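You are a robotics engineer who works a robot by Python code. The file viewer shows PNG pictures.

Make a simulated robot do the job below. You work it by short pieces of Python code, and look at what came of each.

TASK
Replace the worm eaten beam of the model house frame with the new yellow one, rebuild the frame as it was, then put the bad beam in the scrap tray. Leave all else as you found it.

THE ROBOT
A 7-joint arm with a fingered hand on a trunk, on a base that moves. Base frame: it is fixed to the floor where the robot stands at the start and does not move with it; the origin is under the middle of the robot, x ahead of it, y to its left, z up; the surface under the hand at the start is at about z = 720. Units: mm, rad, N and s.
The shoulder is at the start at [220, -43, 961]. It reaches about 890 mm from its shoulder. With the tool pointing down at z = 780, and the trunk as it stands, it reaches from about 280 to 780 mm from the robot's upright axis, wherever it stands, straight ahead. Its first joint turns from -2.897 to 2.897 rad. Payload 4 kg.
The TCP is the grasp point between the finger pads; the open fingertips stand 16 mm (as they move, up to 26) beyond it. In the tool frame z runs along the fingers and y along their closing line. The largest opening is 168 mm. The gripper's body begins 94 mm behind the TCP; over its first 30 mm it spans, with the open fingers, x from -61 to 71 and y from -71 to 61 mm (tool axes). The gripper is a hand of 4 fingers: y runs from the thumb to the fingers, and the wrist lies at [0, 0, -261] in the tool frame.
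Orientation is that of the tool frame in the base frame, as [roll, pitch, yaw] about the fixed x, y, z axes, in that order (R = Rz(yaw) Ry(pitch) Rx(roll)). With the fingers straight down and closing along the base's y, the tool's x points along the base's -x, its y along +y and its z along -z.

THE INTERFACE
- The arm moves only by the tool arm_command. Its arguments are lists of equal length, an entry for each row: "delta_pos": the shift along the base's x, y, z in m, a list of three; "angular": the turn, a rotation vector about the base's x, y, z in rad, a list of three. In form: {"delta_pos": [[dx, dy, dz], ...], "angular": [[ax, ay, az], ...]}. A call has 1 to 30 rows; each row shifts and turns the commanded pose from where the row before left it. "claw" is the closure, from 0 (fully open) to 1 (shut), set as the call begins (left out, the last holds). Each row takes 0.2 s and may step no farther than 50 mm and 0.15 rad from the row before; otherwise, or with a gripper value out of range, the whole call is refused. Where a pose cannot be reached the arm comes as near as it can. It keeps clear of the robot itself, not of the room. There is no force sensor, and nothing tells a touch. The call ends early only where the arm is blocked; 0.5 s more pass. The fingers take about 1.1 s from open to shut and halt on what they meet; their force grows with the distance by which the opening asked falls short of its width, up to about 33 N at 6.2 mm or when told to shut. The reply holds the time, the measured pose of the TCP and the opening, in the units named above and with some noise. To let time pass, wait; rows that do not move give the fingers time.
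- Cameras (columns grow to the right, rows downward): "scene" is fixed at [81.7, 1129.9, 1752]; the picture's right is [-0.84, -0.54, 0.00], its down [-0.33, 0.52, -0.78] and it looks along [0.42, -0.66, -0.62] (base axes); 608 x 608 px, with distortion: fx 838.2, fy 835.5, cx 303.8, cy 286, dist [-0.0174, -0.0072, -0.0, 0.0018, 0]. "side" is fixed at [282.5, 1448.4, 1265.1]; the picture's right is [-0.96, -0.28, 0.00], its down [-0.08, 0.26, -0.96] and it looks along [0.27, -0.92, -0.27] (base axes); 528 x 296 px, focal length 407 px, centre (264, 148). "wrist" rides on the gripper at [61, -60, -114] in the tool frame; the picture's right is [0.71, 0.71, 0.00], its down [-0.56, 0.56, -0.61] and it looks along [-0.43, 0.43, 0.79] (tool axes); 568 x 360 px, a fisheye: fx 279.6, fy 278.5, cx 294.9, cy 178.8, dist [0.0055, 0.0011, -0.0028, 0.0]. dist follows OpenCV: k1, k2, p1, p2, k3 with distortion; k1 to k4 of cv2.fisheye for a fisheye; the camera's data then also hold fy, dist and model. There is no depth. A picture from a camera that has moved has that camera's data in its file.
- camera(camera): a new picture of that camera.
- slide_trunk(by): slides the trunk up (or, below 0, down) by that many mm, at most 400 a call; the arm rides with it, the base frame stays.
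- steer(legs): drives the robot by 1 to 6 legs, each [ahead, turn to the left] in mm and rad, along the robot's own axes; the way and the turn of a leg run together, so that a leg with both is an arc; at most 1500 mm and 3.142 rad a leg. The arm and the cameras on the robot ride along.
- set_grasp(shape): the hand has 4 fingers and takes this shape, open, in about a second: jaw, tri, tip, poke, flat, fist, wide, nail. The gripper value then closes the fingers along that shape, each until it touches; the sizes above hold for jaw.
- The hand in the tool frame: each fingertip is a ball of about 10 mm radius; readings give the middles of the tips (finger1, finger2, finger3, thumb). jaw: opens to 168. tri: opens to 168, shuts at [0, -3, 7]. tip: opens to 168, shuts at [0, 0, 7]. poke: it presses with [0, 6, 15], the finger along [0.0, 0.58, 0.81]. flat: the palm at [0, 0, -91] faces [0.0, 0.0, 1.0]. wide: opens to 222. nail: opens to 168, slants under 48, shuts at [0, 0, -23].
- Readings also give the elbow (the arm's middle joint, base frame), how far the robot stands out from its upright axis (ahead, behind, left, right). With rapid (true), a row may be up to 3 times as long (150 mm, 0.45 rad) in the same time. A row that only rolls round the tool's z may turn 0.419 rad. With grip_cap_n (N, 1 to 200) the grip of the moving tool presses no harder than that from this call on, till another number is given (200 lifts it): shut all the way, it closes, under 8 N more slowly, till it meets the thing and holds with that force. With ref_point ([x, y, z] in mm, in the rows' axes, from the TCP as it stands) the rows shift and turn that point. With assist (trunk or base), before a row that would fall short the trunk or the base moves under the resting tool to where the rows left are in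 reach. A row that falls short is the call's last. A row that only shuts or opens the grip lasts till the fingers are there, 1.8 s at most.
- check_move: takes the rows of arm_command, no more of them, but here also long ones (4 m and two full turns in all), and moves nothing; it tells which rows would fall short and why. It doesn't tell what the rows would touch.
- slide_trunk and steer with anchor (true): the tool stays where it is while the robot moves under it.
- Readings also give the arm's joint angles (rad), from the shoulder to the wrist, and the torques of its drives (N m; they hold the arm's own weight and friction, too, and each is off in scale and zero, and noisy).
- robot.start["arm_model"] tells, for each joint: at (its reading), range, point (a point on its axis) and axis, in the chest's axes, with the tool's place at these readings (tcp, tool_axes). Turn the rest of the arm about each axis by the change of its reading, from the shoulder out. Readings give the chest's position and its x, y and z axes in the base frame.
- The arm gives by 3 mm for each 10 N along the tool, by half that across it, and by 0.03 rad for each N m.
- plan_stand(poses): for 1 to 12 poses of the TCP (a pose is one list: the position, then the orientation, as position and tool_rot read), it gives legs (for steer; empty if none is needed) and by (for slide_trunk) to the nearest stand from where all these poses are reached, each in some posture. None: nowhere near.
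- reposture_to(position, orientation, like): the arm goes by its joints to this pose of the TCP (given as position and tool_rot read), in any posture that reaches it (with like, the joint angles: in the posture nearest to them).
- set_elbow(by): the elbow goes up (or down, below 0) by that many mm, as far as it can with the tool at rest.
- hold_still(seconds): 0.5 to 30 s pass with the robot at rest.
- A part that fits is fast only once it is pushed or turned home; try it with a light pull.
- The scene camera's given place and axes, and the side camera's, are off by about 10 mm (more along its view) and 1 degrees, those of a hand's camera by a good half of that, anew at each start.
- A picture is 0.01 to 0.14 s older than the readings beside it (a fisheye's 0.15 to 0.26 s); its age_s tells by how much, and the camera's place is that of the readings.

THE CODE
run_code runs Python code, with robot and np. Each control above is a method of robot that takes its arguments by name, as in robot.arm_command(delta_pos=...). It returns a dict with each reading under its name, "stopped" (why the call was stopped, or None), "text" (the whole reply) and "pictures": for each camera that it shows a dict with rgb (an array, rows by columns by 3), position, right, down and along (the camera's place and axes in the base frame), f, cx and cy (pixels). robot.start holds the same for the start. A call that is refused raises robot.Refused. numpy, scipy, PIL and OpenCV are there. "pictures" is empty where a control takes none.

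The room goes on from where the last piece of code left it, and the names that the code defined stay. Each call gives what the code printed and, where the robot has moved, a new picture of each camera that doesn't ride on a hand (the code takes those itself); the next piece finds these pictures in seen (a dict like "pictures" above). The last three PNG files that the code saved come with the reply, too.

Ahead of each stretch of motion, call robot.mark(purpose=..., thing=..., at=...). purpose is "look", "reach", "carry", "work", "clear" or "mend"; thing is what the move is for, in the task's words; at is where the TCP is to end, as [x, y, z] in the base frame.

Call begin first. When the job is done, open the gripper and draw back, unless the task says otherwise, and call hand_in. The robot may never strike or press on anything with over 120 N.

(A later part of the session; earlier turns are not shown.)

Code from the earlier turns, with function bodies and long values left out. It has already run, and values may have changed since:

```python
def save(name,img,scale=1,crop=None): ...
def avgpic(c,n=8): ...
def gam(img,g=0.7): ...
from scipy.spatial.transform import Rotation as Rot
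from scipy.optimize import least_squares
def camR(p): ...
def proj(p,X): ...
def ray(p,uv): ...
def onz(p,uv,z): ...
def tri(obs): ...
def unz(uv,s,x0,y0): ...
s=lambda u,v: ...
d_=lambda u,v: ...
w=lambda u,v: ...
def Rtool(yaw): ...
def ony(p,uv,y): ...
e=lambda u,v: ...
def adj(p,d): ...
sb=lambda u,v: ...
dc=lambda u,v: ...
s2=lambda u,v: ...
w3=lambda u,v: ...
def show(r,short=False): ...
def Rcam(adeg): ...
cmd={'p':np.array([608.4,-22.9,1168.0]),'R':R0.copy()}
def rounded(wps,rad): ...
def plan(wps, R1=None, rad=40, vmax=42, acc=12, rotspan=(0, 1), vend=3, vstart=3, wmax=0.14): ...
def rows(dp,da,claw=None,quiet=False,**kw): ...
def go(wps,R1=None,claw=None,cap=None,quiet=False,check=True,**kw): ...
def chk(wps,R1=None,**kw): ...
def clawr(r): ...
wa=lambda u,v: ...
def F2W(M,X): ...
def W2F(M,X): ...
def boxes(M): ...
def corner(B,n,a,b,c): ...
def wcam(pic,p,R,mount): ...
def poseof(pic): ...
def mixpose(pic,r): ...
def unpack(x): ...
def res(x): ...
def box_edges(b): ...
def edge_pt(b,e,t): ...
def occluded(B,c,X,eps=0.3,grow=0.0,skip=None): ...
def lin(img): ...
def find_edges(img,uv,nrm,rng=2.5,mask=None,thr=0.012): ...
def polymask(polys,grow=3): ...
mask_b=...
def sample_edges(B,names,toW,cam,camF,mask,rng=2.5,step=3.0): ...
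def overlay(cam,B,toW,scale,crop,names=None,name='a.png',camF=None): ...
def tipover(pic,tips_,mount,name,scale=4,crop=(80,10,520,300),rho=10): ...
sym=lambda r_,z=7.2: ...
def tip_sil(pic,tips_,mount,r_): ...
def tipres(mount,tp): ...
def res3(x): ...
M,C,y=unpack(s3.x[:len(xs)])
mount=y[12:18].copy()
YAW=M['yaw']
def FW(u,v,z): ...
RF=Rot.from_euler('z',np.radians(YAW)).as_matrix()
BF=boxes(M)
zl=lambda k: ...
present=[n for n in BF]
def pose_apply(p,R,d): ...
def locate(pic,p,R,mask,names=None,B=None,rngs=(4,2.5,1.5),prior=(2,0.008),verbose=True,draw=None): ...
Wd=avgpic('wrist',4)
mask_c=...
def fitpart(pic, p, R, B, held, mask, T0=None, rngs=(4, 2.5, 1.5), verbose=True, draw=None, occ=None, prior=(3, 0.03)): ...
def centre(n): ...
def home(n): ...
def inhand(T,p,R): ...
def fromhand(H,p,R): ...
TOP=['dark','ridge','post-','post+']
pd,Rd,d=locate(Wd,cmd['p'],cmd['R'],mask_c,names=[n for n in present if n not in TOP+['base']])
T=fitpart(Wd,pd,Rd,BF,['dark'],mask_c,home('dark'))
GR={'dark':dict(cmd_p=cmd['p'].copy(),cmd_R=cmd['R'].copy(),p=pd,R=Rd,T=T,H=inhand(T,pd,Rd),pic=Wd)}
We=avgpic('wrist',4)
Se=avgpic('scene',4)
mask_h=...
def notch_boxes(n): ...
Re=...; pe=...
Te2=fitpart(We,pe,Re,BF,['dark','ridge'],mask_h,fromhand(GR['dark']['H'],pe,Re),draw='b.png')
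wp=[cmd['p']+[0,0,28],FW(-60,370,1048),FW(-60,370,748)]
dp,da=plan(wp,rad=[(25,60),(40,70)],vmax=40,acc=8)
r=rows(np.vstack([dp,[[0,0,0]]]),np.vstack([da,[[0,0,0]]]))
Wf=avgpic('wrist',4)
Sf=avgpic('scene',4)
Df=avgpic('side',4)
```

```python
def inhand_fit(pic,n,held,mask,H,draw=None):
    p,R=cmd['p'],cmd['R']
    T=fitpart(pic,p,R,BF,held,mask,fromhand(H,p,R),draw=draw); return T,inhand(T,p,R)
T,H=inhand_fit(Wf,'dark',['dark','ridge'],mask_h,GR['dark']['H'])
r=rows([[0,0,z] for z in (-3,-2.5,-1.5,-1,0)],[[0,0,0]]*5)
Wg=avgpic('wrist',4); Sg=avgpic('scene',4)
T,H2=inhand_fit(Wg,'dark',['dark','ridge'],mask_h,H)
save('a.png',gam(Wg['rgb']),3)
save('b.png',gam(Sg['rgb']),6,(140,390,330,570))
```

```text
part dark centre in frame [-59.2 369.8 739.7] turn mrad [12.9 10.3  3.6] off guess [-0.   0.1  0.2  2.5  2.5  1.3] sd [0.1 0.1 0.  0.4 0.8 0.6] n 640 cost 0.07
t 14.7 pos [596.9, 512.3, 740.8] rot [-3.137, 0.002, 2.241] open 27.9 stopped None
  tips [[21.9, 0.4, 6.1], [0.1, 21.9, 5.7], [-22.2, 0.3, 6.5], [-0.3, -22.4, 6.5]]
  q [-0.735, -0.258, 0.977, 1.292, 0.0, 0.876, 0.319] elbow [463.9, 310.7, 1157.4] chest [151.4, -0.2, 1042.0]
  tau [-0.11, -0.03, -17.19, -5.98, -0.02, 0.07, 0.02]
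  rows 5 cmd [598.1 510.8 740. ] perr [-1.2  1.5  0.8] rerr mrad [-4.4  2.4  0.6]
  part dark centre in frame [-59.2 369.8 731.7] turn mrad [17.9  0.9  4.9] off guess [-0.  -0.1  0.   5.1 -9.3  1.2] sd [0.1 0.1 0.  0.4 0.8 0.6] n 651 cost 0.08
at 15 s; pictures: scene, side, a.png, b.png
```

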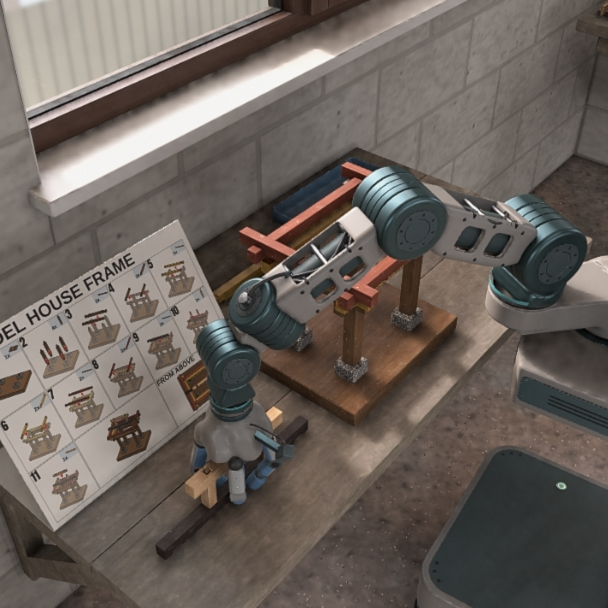

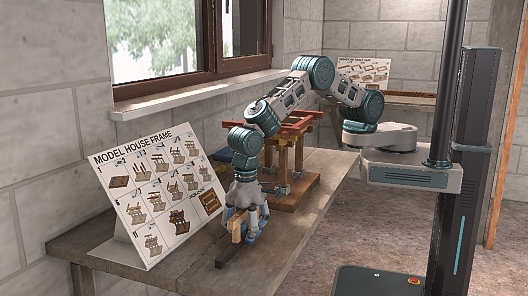

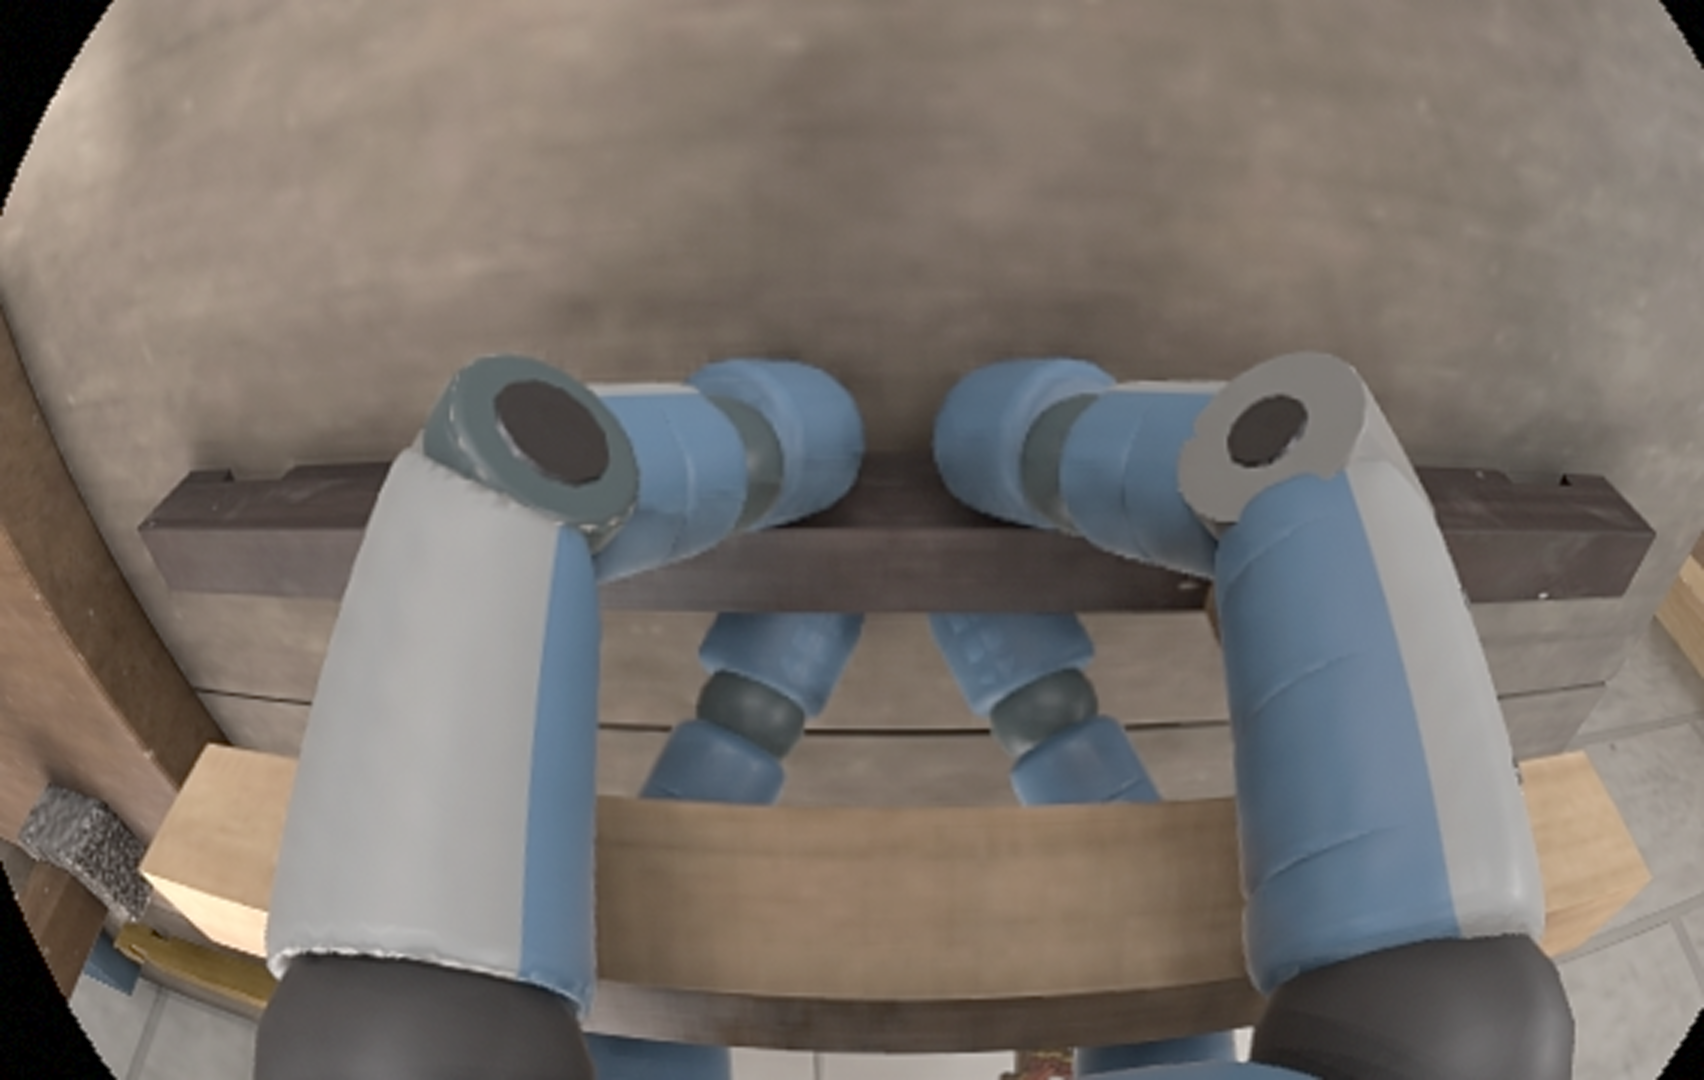

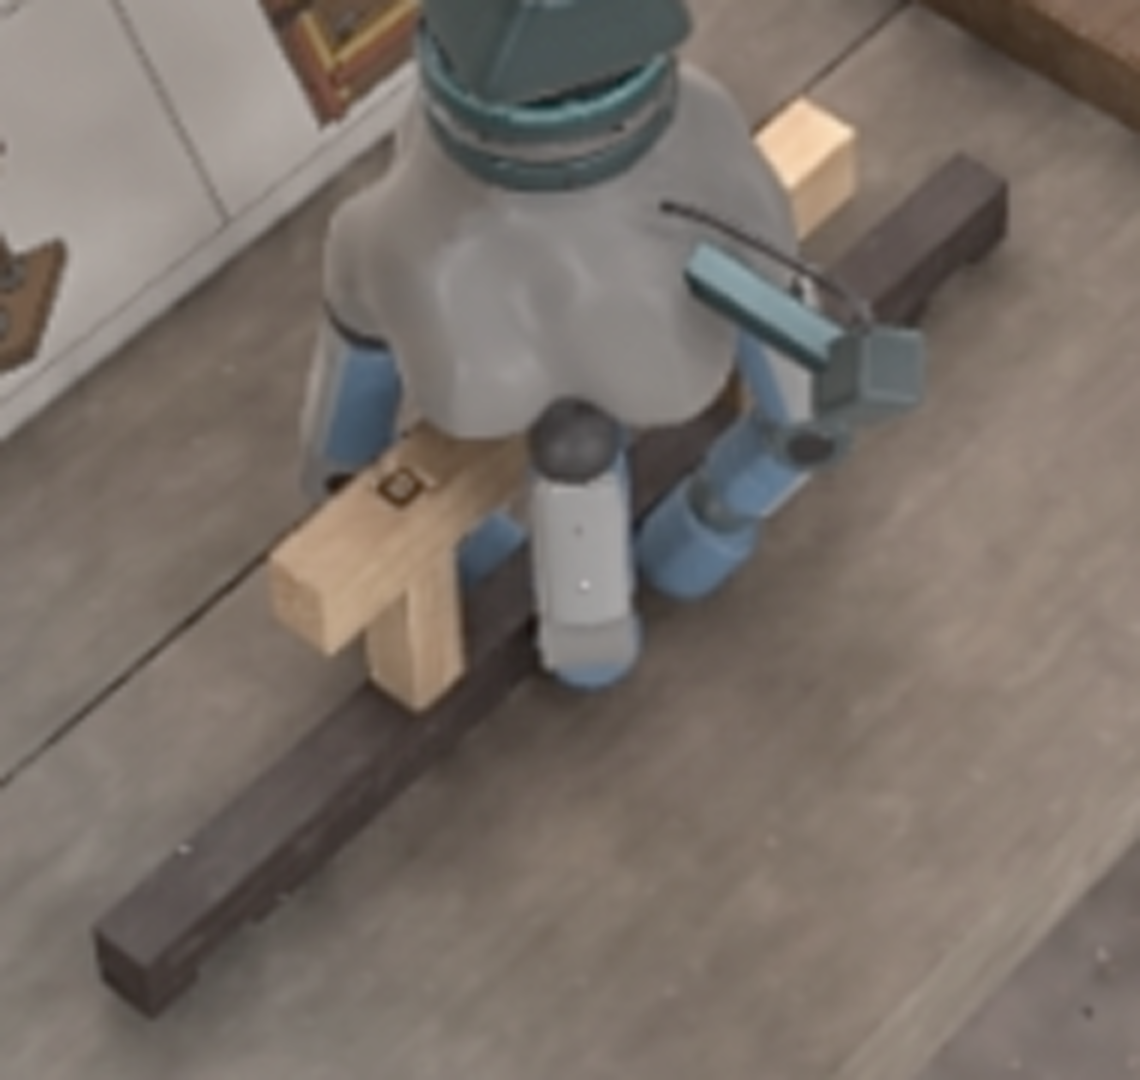

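```python
PK={'dark':dict(cmd_p=cmd['p'].copy(),cmd_R=cmd['R'].copy())}
robot.mark(purpose='clear',thing='dark top beam with its posts and ridge',at=(cmd['p']+[0,0,120]).tolist())
r=rows([[0,0,0]],[[0,0,0]],claw=clawr(42))
Wh=avgpic('wrist',4); Sh=avgpic('scene',4)
T,H3=inhand_fit(Wh,'dark',['dark','ridge'],mask_b|mask_h,H2)
PK['dark'].update(T=T,H=H3,pic=Wh)
save('a.png',gam(Wh['rgb']),2)
camA=C['Wa']
print('holder',W2F(M,onz(camA,[w3(625,268),w3(588,303),w3(580,256),w3(365,41)],745)),W2F(M,onz(camA,[w3(636,247)],720)))
print('tray',W2F(M,onz(camA,[w3(281,45),w3(213,150),w3(553,305),w3(462,398)],745)))
wn=lambda u,v:unz((u,v),12,195,110)
print('new',W2F(M,onz(camA,[wn(165,270),wn(228,215),wn(985,1022),wn(1040,975)],742)))
```

```text
t 16.0 pos [597.0, 512.5, 740.6] rot [-3.137, 0.002, 2.241] open 65.8 stopped None
  tips [[42.6, 0.4, 6.7], [0.0, 41.9, 5.8], [-41.6, 0.1, 6.2], [-0.5, -41.6, 6.6]]
  q [-0.735, -0.257, 0.979, 1.29, 0.0, 0.876, 0.319] elbow [462.2, 310.5, 1157.8] chest [151.4, -0.2, 1042.0]
  tau [-0.13, -0.08, -16.51, -5.52, 0.02, 0.04, 0.02]
  rows 1 cmd [598.1 510.8 740. ] perr [-1.1  1.7  0.6] rerr mrad [-4.4  2.4  0.6]
  part dark centre in frame [-59.3 370.3 730.8] turn mrad [12.2  0.   1.9] off guess [-0.1  0.6 -0.9 -5.8 -0.9 -2.9] sd [0.1 0.1 0.1 0.7 1.1 0.6] n 282 cost 0.16
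holder [[ 204.4 -194.7  745. ]
 [ 243.  -195.   745. ]
 [ 221.6 -222.5  745. ]
 [ 220.3 -443.5  745. ]] [[ 198.6 -198.7  720. ]]
tray [[ 267.7 -500.1  745. ]
 [ 373.7 -505.9  745. ]
 [ 263.4 -211.8  745. ]
 [ 378.7 -214.5  745. ]]
new [[ 279.  -125.3  742. ]
 [ 261.5 -125.1  742. ]
 [ 278.7  106.2  742. ]
 [ 261.4  103.5  742. ]]
at 16 s; pictures: scene, side, a.png
```

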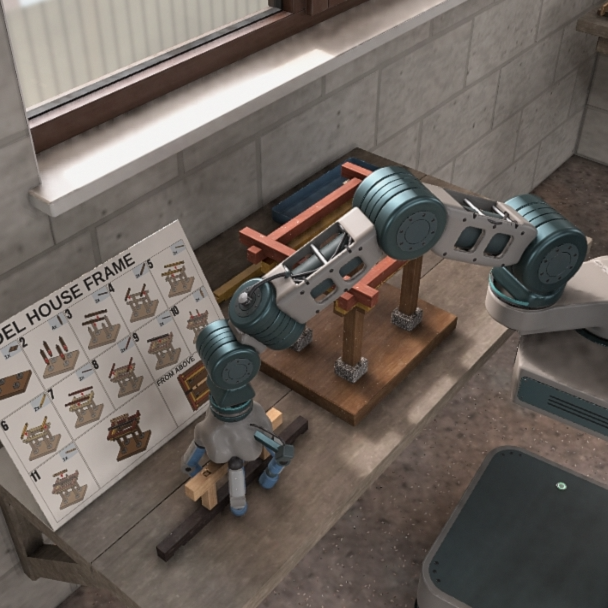

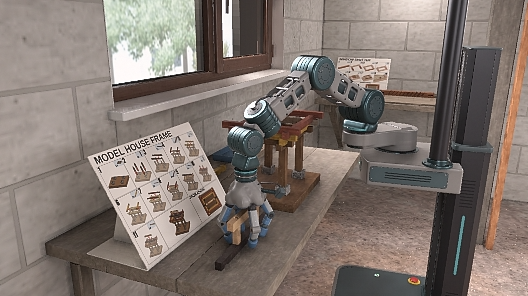

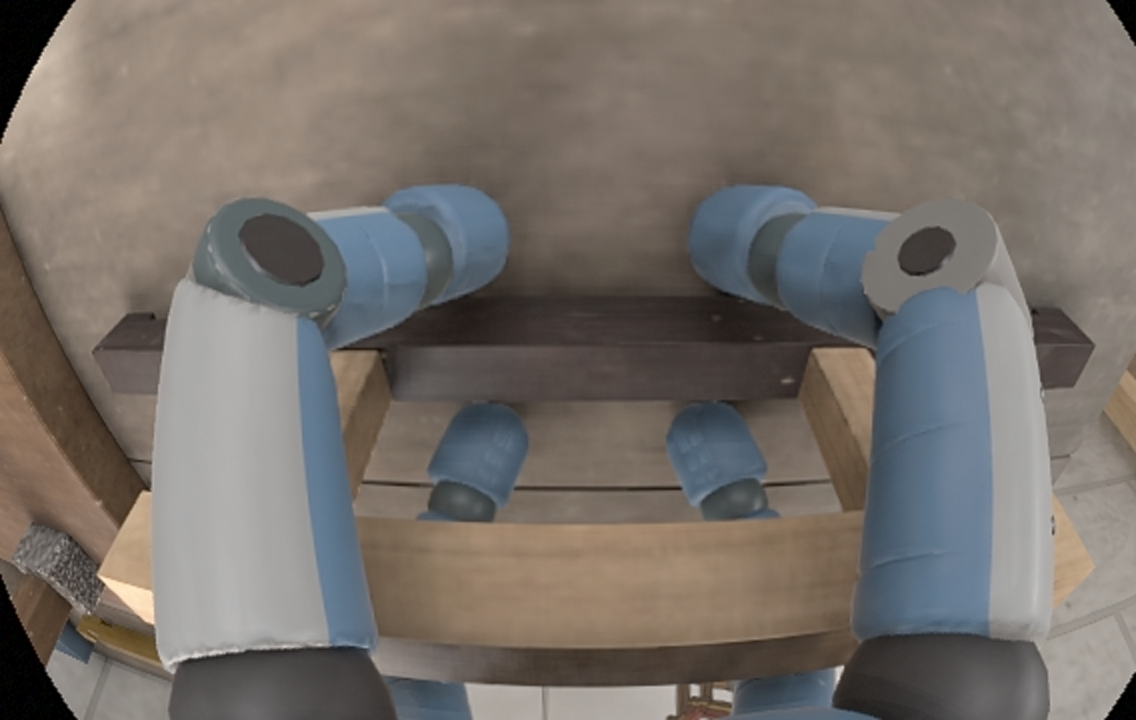

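```python
RL=Rcam(180+YAW); RX=Rcam(90+YAW)
def settle(dp,da,n=1): return np.vstack([dp,np.zeros((n,3))]),np.vstack([da,np.zeros((n,3))])
def travel(wp,R1=None,claw=None,n=1,**kw):
    dp,da=settle(*plan(wp,R1,**kw),n)
    assert len(dp)<=30,len(dp)
    t=robot.check_move(delta_pos=(dp/1000).tolist(),angular=da.tolist())['text']
    assert t.startswith('every row is in reach'),t
    return rows(dp,da,claw)
def gpos(n,dz=-1.8): c=centre(n); return FW(c[0],c[1],c[2]+11+dz)
g=gpos('rc+')
robot.mark(purpose='reach',thing='red cross beam at the far end',at=g.tolist())
r=travel([cmd['p']*[1,1,0]+[0,0,1045],g*[1,1,0]+[0,0,1045],g],RX,rad=[(150,120),(70,35)],rotspan=(0.2,0.93),vmax=45,acc=10)
Wi=avgpic('wrist',4)
p_,R_,d=locate(Wi,cmd['p'],cmd['R'],mask_b,draw='a.png')
```

```text
t 20.4 pos [629.6, 268.8, 985.2] rot [-3.141, 0.0, 0.67] open 65.5 stopped None
  tips [[42.6, 0.4, 6.7], [-0.9, 40.7, 6.6], [-41.6, 0.1, 6.2], [-0.5, -41.6, 6.6]]
  q [-0.682, 0.164, 0.052, 1.834, 0.002, 1.255, 1.419] elbow [382.1, 128.1, 1301.2] chest [151.4, -0.3, 1041.6]
  tau [0.23, -0.06, -8.99, -6.47, 0.05, -0.05, -0.02]
  rows 21 cmd [630.5 270.4 986.5] perr [-0.9 -1.6 -1.3] rerr mrad [0.5 0.4 0.4]
hand in frame [ -1.4 135.2 987.7] off cmd: mm [-1.4  0.2  1.2] mrad [-0.6 -3.5  4. ] sd [0.2 0.1 0.1 0.6 1.5 0.8] n 517 cost 0.14
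at 20 s; pictures: scene, side, a.png
```

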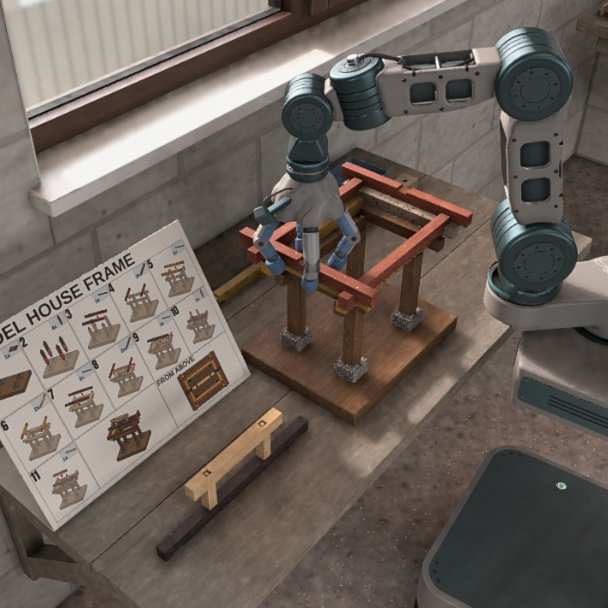

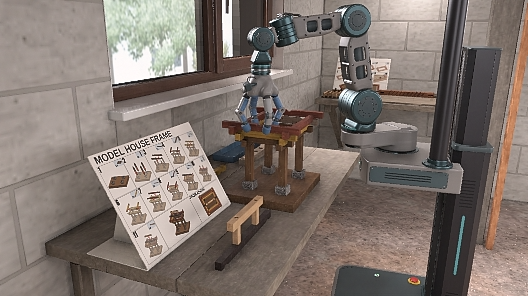

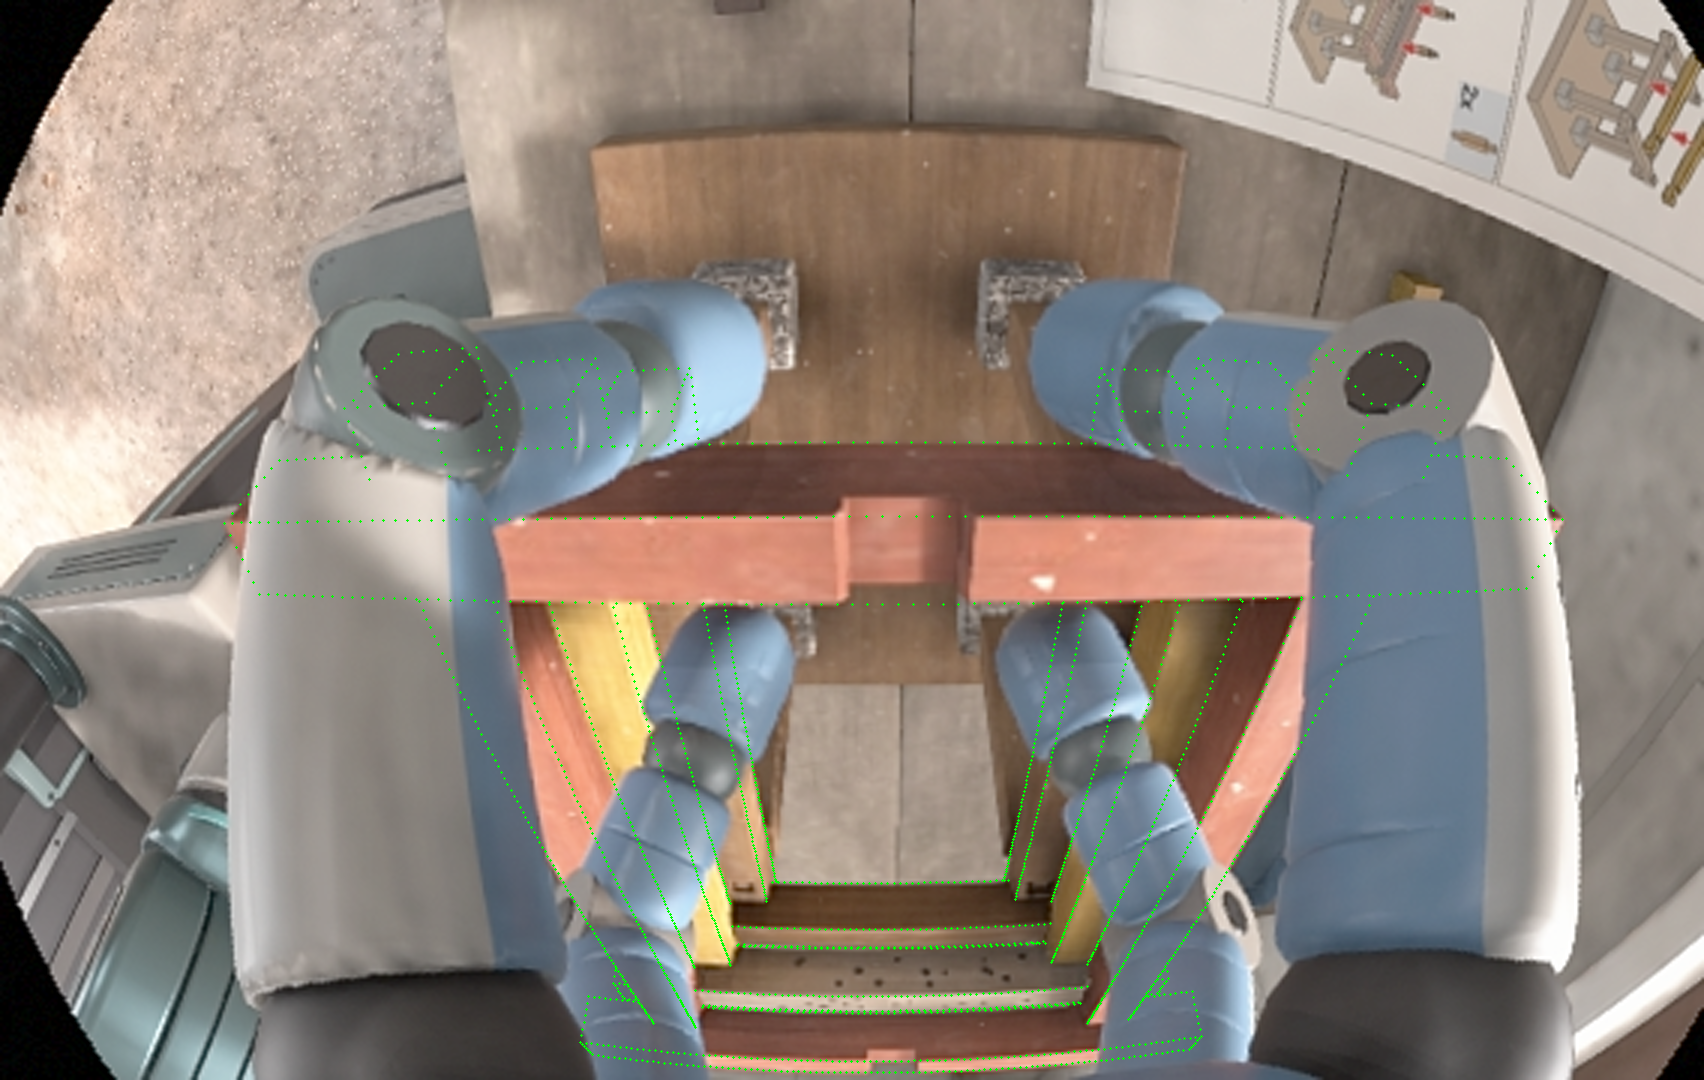

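```python
def grip(n,corr=(0,0,0),rot=(0,0,0)):
    if np.any(corr) or np.any(rot): r=rows([RF@np.array(corr,float)]+[[0,0,0]]*5,[RF@np.array(rot,float)]+[[0,0,0]]*5,claw=1.0,grip_cap_n=14)
    else: r=rows([[0,0,0]],[[0,0,0]],claw=1.0,grip_cap_n=14)
    return r
def frameB(extra={}): return {**{n:BF[n] for n in present},**extra}
def shifted(n,dz): return tuple(np.array(BF[n])+[0,0,0,0,dz,dz])
def takeout(n,mk):
    W=avgpic('wrist',4)
    p,R,d=locate(W,cmd['p'],cmd['R'],mask_h|mask_c)
    T=fitpart(W,p,R,BF,[n],mask_h|mask_c,home(n))
    GR[n]=dict(cmd_p=cmd['p'].copy(),cmd_R=cmd['R'].copy(),p=p,R=R,T=T,H=inhand(T,p,R),pic=W)
    robot.mark(**mk)
    r=rows([[0,0,z] for z in (2,4,6,6,4,0)],[[0,0,0]]*6)
    present.remove(n)
    W=avgpic('wrist',4); S=avgpic('scene',4)
    p,R,d=locate(W,cmd['p'],cmd['R'],mask_h,names=[k for k in present if k!='base'],B=frameB({n:shifted(n,22)}))
    T=fitpart(W,p,R,BF,[n],mask_h,fromhand(GR[n]['H'],p,R),draw='a.png')
    GR[n].update(hov_cmd=cmd['p'].copy(),hov_p=p,hov_R=R,hov_T=T,H=inhand(T,p,R),hov_pic=W,hov_scene=S)
    save('b.png',gam(S['rgb']),5,(230,100,490,320))
SLOT={'rc+':(10,-527),'rc-':(10,-469),'rl+':(10,-411),'rl-':(10,-353),'yc-':(10,-295)}
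grip('rc+')
takeout('rc+',dict(purpose='carry',thing='red cross beam at the far end',at=FW(*SLOT['rc+'],740).tolist()))
```

```text
t 22.5 pos [629.5, 269.0, 985.3] rot [-3.141, 0.0, 0.67] open 31.0 stopped None
  tips [[23.3, 0.3, 5.0], [-0.3, 23.4, 5.1], [-22.9, 0.0, 6.0], [-0.4, -23.7, 6.3]]
  q [-0.682, 0.164, 0.052, 1.834, 0.002, 1.255, 1.419] elbow [382.1, 128.1, 1301.2] chest [151.4, -0.2, 1041.6]
  tau [0.16, 0.08, -8.68, -6.42, 0.14, 0.0, 0.03]
  rows 1 cmd [630.5 270.4 986.5] perr [-1.  -1.4 -1.2] rerr mrad [0.5 0.4 0.4]
hand in frame [ -0.5 135.4 985.6] off cmd: mm [-0.5  0.4 -0.9] mrad [-1.3 -1.3  2.5] sd [0.2 0.1 0.1 0.5 1.3 0.9] n 415 cost 0.15
  part rc+ centre in frame [  0.1 134.9 977.2] turn mrad [ 1.4 -0.9  1.4] off guess [ 0.1 -0.1 -0.1  1.4 -0.9  1.4] sd [0.9 0.1 0.1 5.2 5.5 4.1] n 165 cost 0.11
t 23.9 pos [630.1, 271.0, 1007.1] rot [-3.141, -0.002, 0.67] open 31.4 stopped None
  tips [[21.7, 0.1, 5.8], [-0.1, 22.3, 5.1], [-22.3, -0.1, 5.5], [-0.3, -21.9, 5.2]]
  q [-0.681, 0.159, 0.044, 1.766, 0.002, 1.332, 1.421] elbow [379.9, 126.8, 1301.7] chest [151.3, -0.4, 1041.6]
  tau [0.03, -0.05, -8.76, -6.94, 0.05, 0.04, 0.01]
  rows 6 cmd [ 630.5  270.4 1008.5] perr [-0.4  0.6 -1.4] rerr mrad [ 1.7 -1.2  0.4]
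hand in frame [   0.1  136.4 1006.2] off cmd: mm [ 0.1  1.4 -2.3] mrad [-2.5 -3.3  2.6] sd [0.2 0.1 0.2 0.7 1.7 0.8] n 413 cost 0.15
  part rc+ centre in frame [  0.9 135.6 998.8] turn mrad [-3.8  4.5  2.2] off guess [ 0.2 -0.3  1.1 -4.1  7.3  0.6] sd [0.8 0.1 0.1 4.7 5.3 3.9] n 230 cost 0.08
at 24 s; pictures: scene, side, a.png, b.png
```

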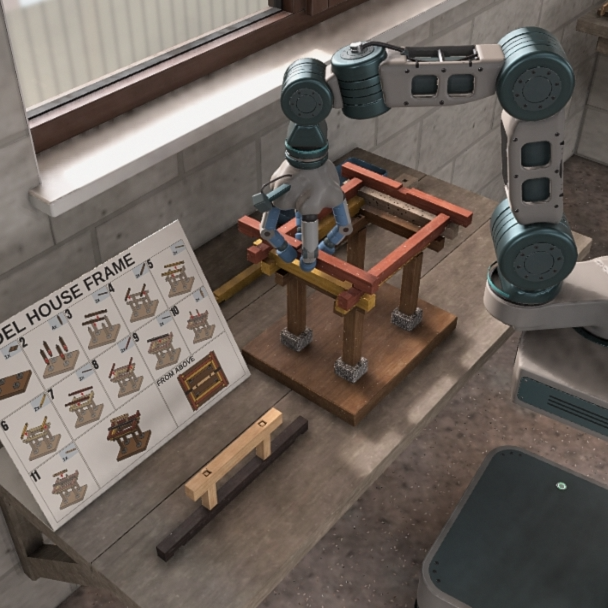

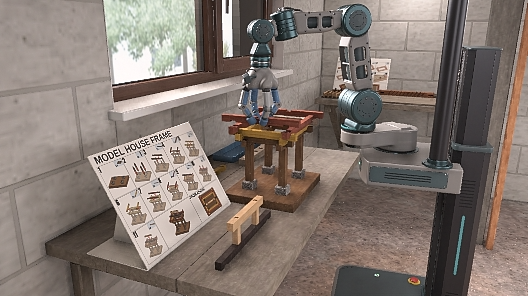

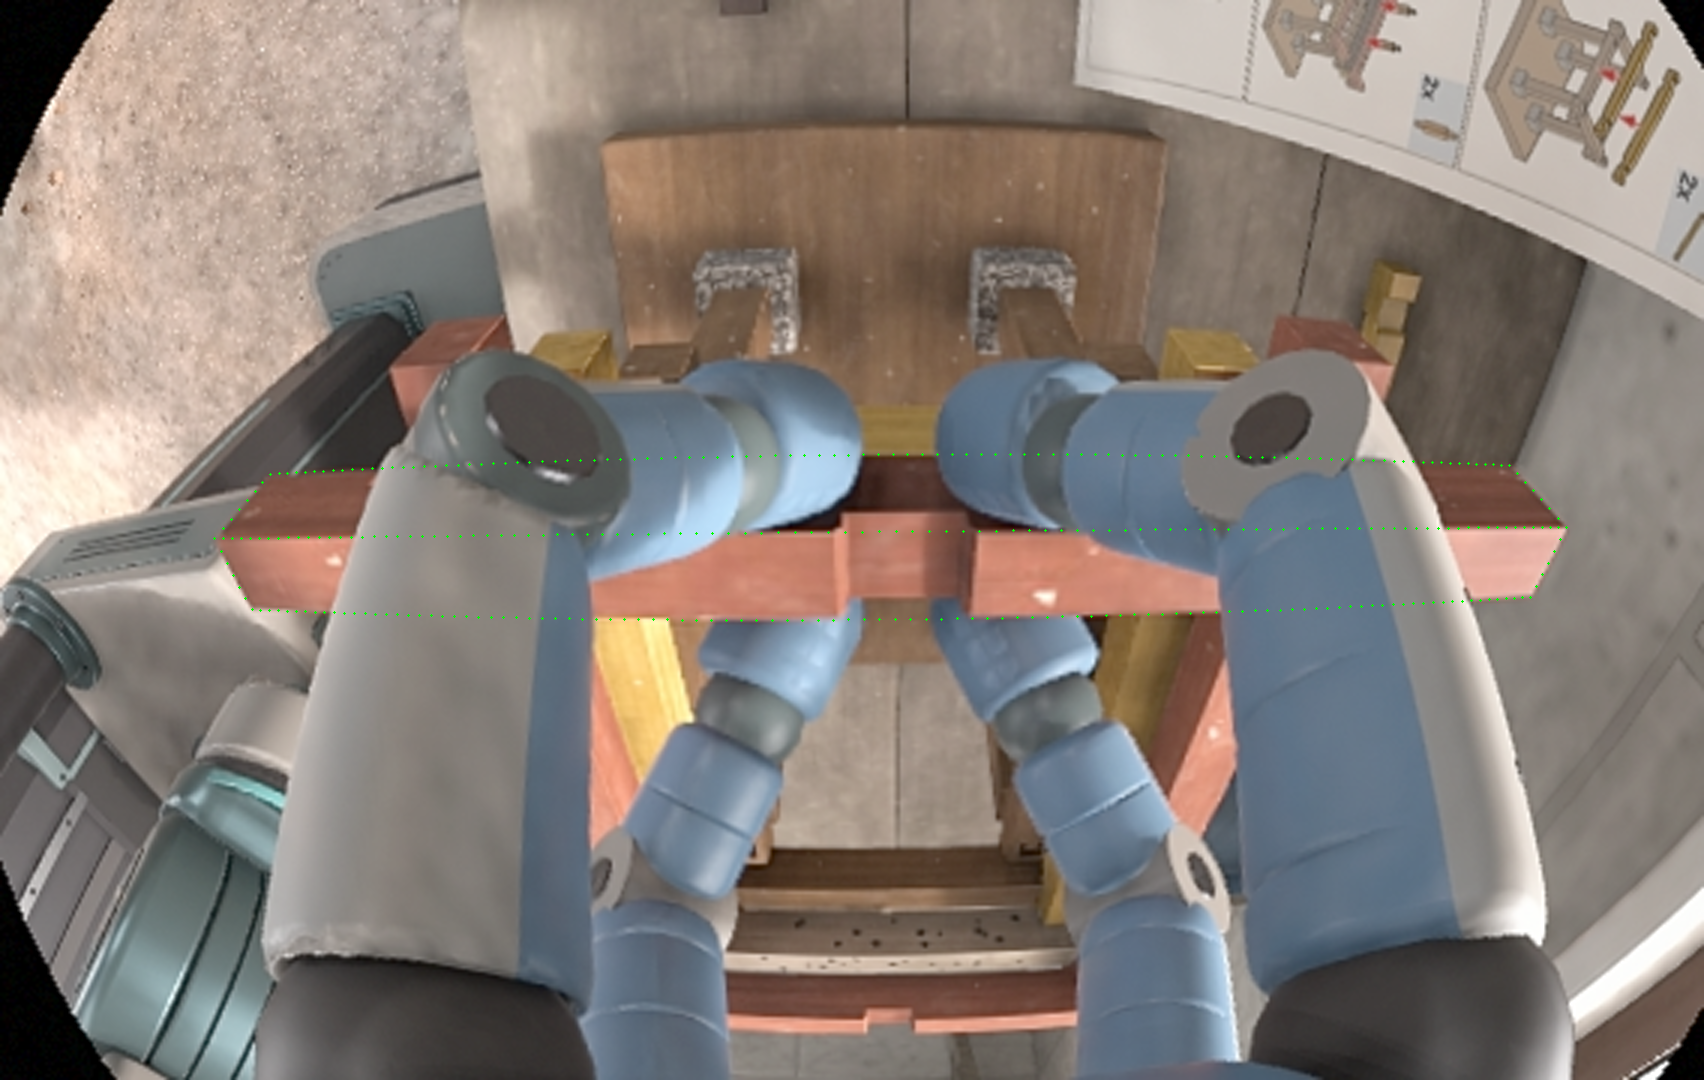

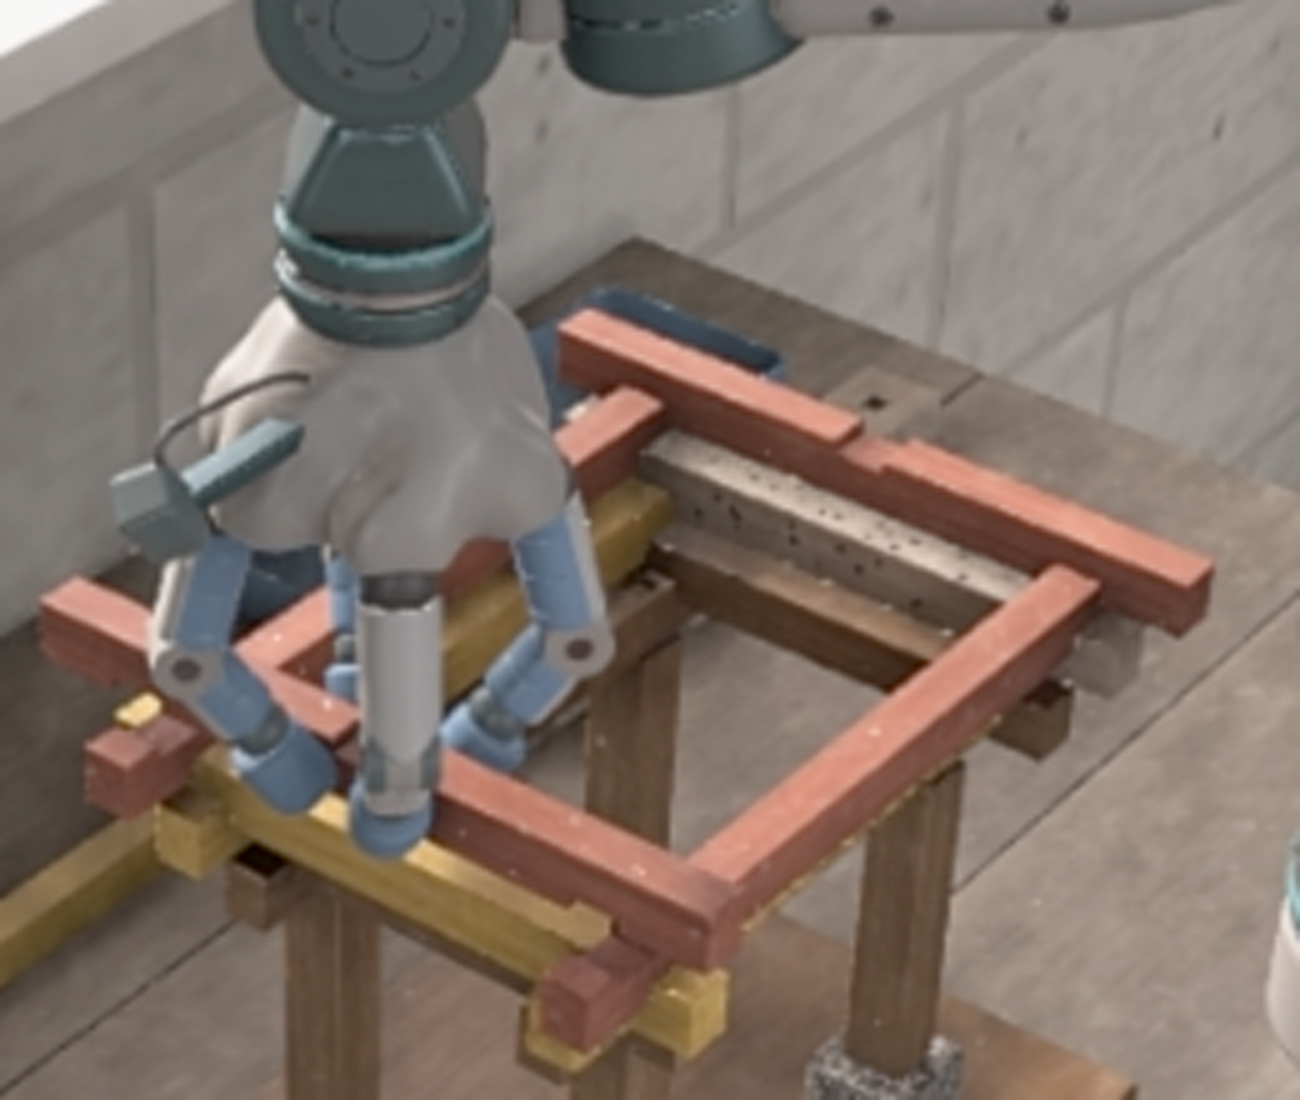

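```python
def putdown(n,R1=None,zc=None,via=None,rad=None,rotspan=(0.3,0.8),zt=739.6):
    u,v=SLOT[n]; zc=cmd['p'][2]+28 if zc is None else zc
    top=cmd['p']*[1,1,0]+[0,0,zc]
    wp=[top]+(via or [])+[FW(u,v,zc),FW(u,v,zt+5)]
    dp,da=plan(wp,R1,rad=rad or [(25,60),(110,170)],vmax=47,acc=11,vend=4,rotspan=rotspan)
    dp=np.vstack([dp,[[0,0,-3],[0,0,-2],[0,0,0]]]); da=np.vstack([da,np.zeros((3,3))])
    assert len(dp)<=30,len(dp)
    t=robot.check_move(delta_pos=(dp/1000).tolist(),angular=da.tolist())['text']; assert t.startswith('every row is in reach'),t
    r=rows(dp,da)
    W=avgpic('wrist',4); T,H=inhand_fit(W,n,[n],mask_h,GR[n]['H'],draw='a.png')
    PK[n]=dict(cmd_p=cmd['p'].copy(),cmd_R=cmd['R'].copy(),T=T,H=H,pic_held=W)
putdown('rc+')
```

```text
t 29.8 pos [562.4, -387.3, 739.6] rot [-3.141, 0.0, 0.67] open 30.1 stopped None
  tips [[21.7, 0.1, 5.8], [-0.1, 23.1, 5.3], [-22.3, -0.1, 5.5], [-0.1, -21.3, 6.4]]
  q [0.576, 0.375, 0.653, 1.951, -0.002, 0.538, -0.052] elbow [458.8, -245.8, 1229.1] chest [151.4, -0.6, 1041.6]
  tau [-0.1, -0.18, -13.32, -4.25, -0.01, 0.07, 0.01]
  rows 27 cmd [ 563.9 -388.3  739.6] perr [-1.5  1.   0. ] rerr mrad [0.5 0.4 0.4]
  part rc+ centre in frame [  10.3 -528.   732.1] turn mrad [-3.3 -4.3  4.4] off guess [ -0.4  -0.1  -0.1  -1.9 -12.    4.9] sd [0.7 0.1 0.1 4.5 4.5 3.4] n 222 cost 0.05
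at 30 s; pictures: scene, side, a.png
```

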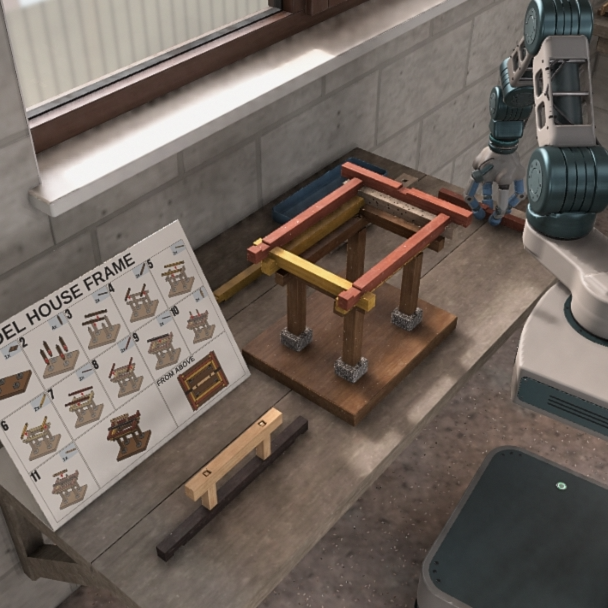

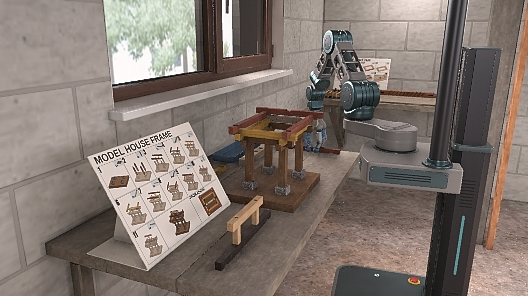

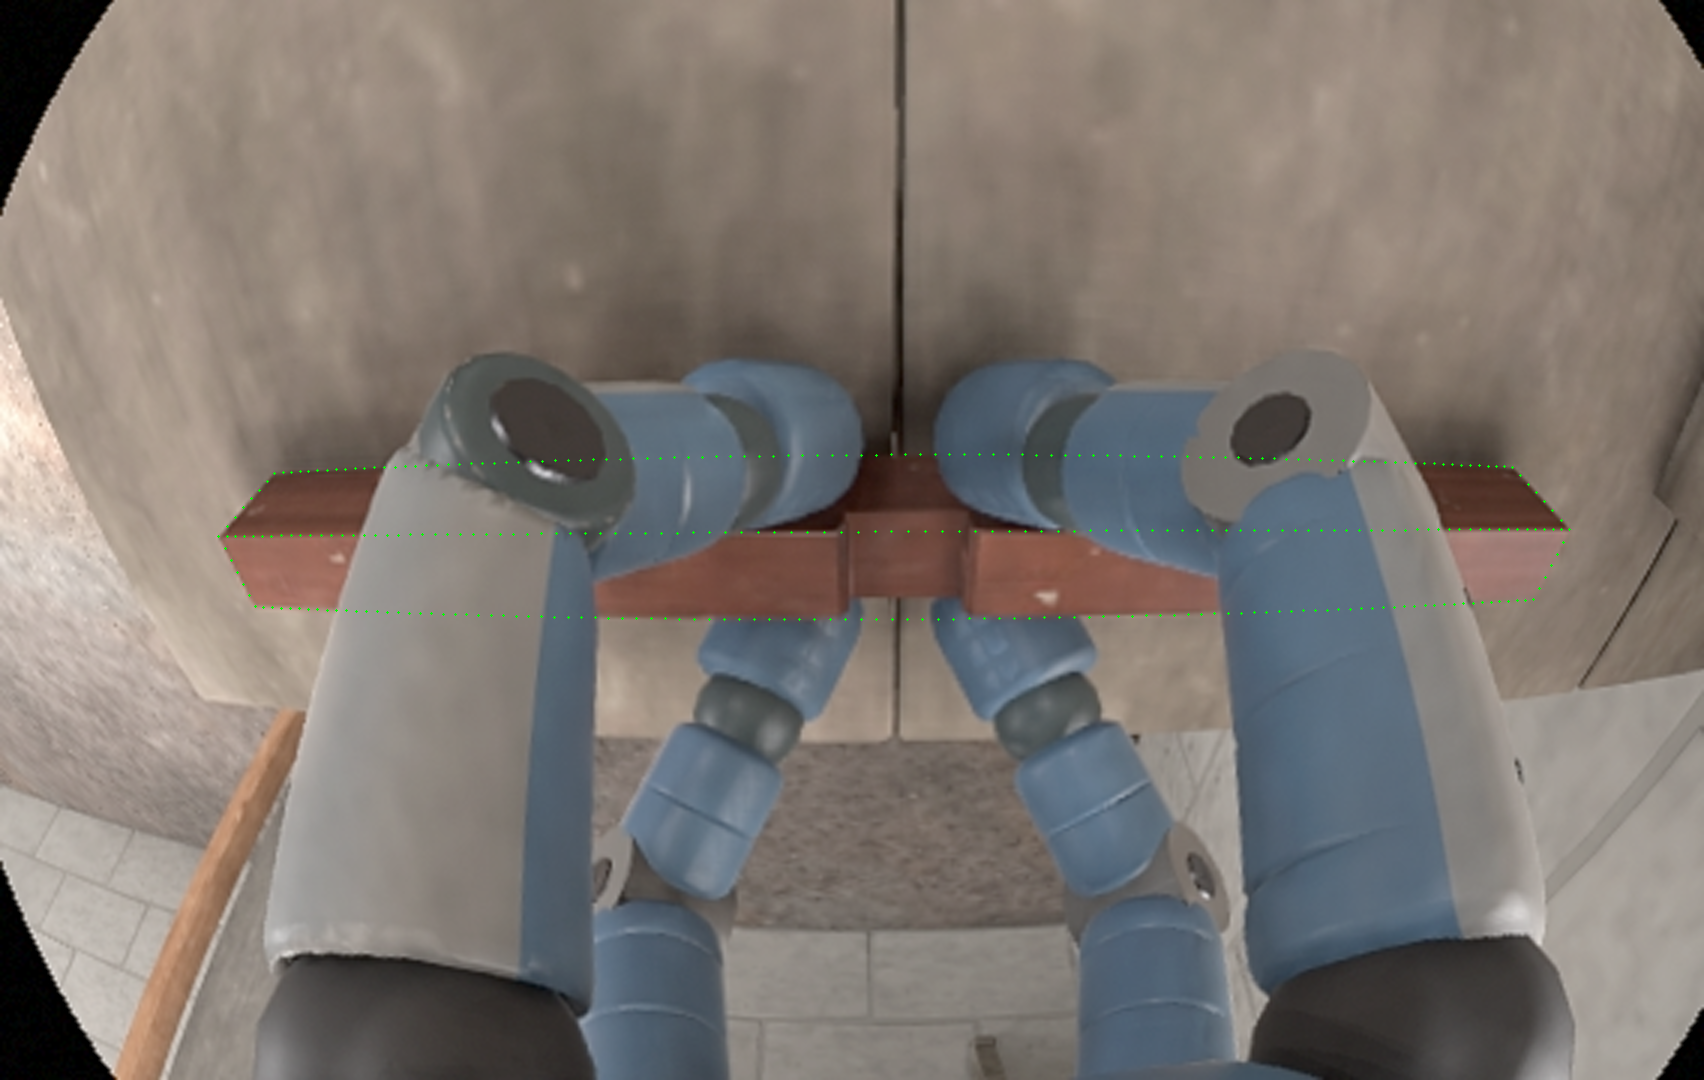

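```python
def letgo(n,label,up=60):
    robot.mark(purpose='clear',thing=label,at=(cmd['p']+[0,0,up]).tolist())
    r=rows([[0,0,0]],[[0,0,0]],claw=clawr(42),quiet=True)
    W=avgpic('wrist',4)
    T,H=inhand_fit(W,n,[n],mask_b,PK[n]['H'],draw='c.png')
    PK[n].update(T=T,H_open=H,pic=W)
letgo('rc+','red cross beam at the far end')
g=gpos('rc-')
robot.mark(purpose='reach',thing='red cross beam over the worm eaten beam',at=g.tolist())
r=travel([cmd['p']*[1,1,0]+[0,0,1050],g*[1,1,0]+[0,0,1050],g],RX,rad=[(220,150),(80,38)],vmax=47,acc=11)
Wi=avgpic('wrist',4)
p_,R_,d=locate(Wi,cmd['p'],cmd['R'],mask_b,draw='a.png')
```

```text
t 31.1 pos [562.4, -387.3, 739.9] rot [-3.141, 0.0, 0.67] open 64.8 stopped None
  rows 1 cmd [ 563.9 -388.3  739.6] perr [-1.5  1.   0.3] rerr mrad [0.5 0.4 0.4]
  part rc+ centre in frame [  12.3 -529.   727.9] turn mrad [  0.4  21.2 -18.4] off guess [  2.   -1.1  -4.2   3.7  25.5 -22.8] sd [ 1.8  0.3  0.4  4.5 10.8  8.8] n 219 cost 0.05
t 35.3 pos [597.5, 2.3, 985.3] rot [-3.141, 0.0, 0.67] open 64.4 stopped None
  tips [[40.9, 0.2, 5.6], [-0.9, 41.2, 7.4], [-41.3, 0.2, 7.2], [-0.3, -40.5, 6.6]]
  q [-0.192, 0.318, -0.358, 2.239, 0.002, 1.26, 0.773] elbow [317.4, 38.7, 1298.5] chest [151.4, -0.4, 1041.6]
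  tau [-0.07, 0.32, -3.89, -6.41, -0.09, -0.05, 0.05]
  rows 20 cmd [599.3   2.2 986.5] perr [-1.8  0.1 -1.2] rerr mrad [0.5 0.4 0.4]
hand in frame [  -0.8 -134.1  987.4] off cmd: mm [-0.8  0.9  0.9] mrad [-2.5  0.   0.6] sd [0.1 0.1 0.2 2.1 2.2 1.2] n 619 cost 0.12
at 35 s; pictures: scene, side, c.png, a.png
```

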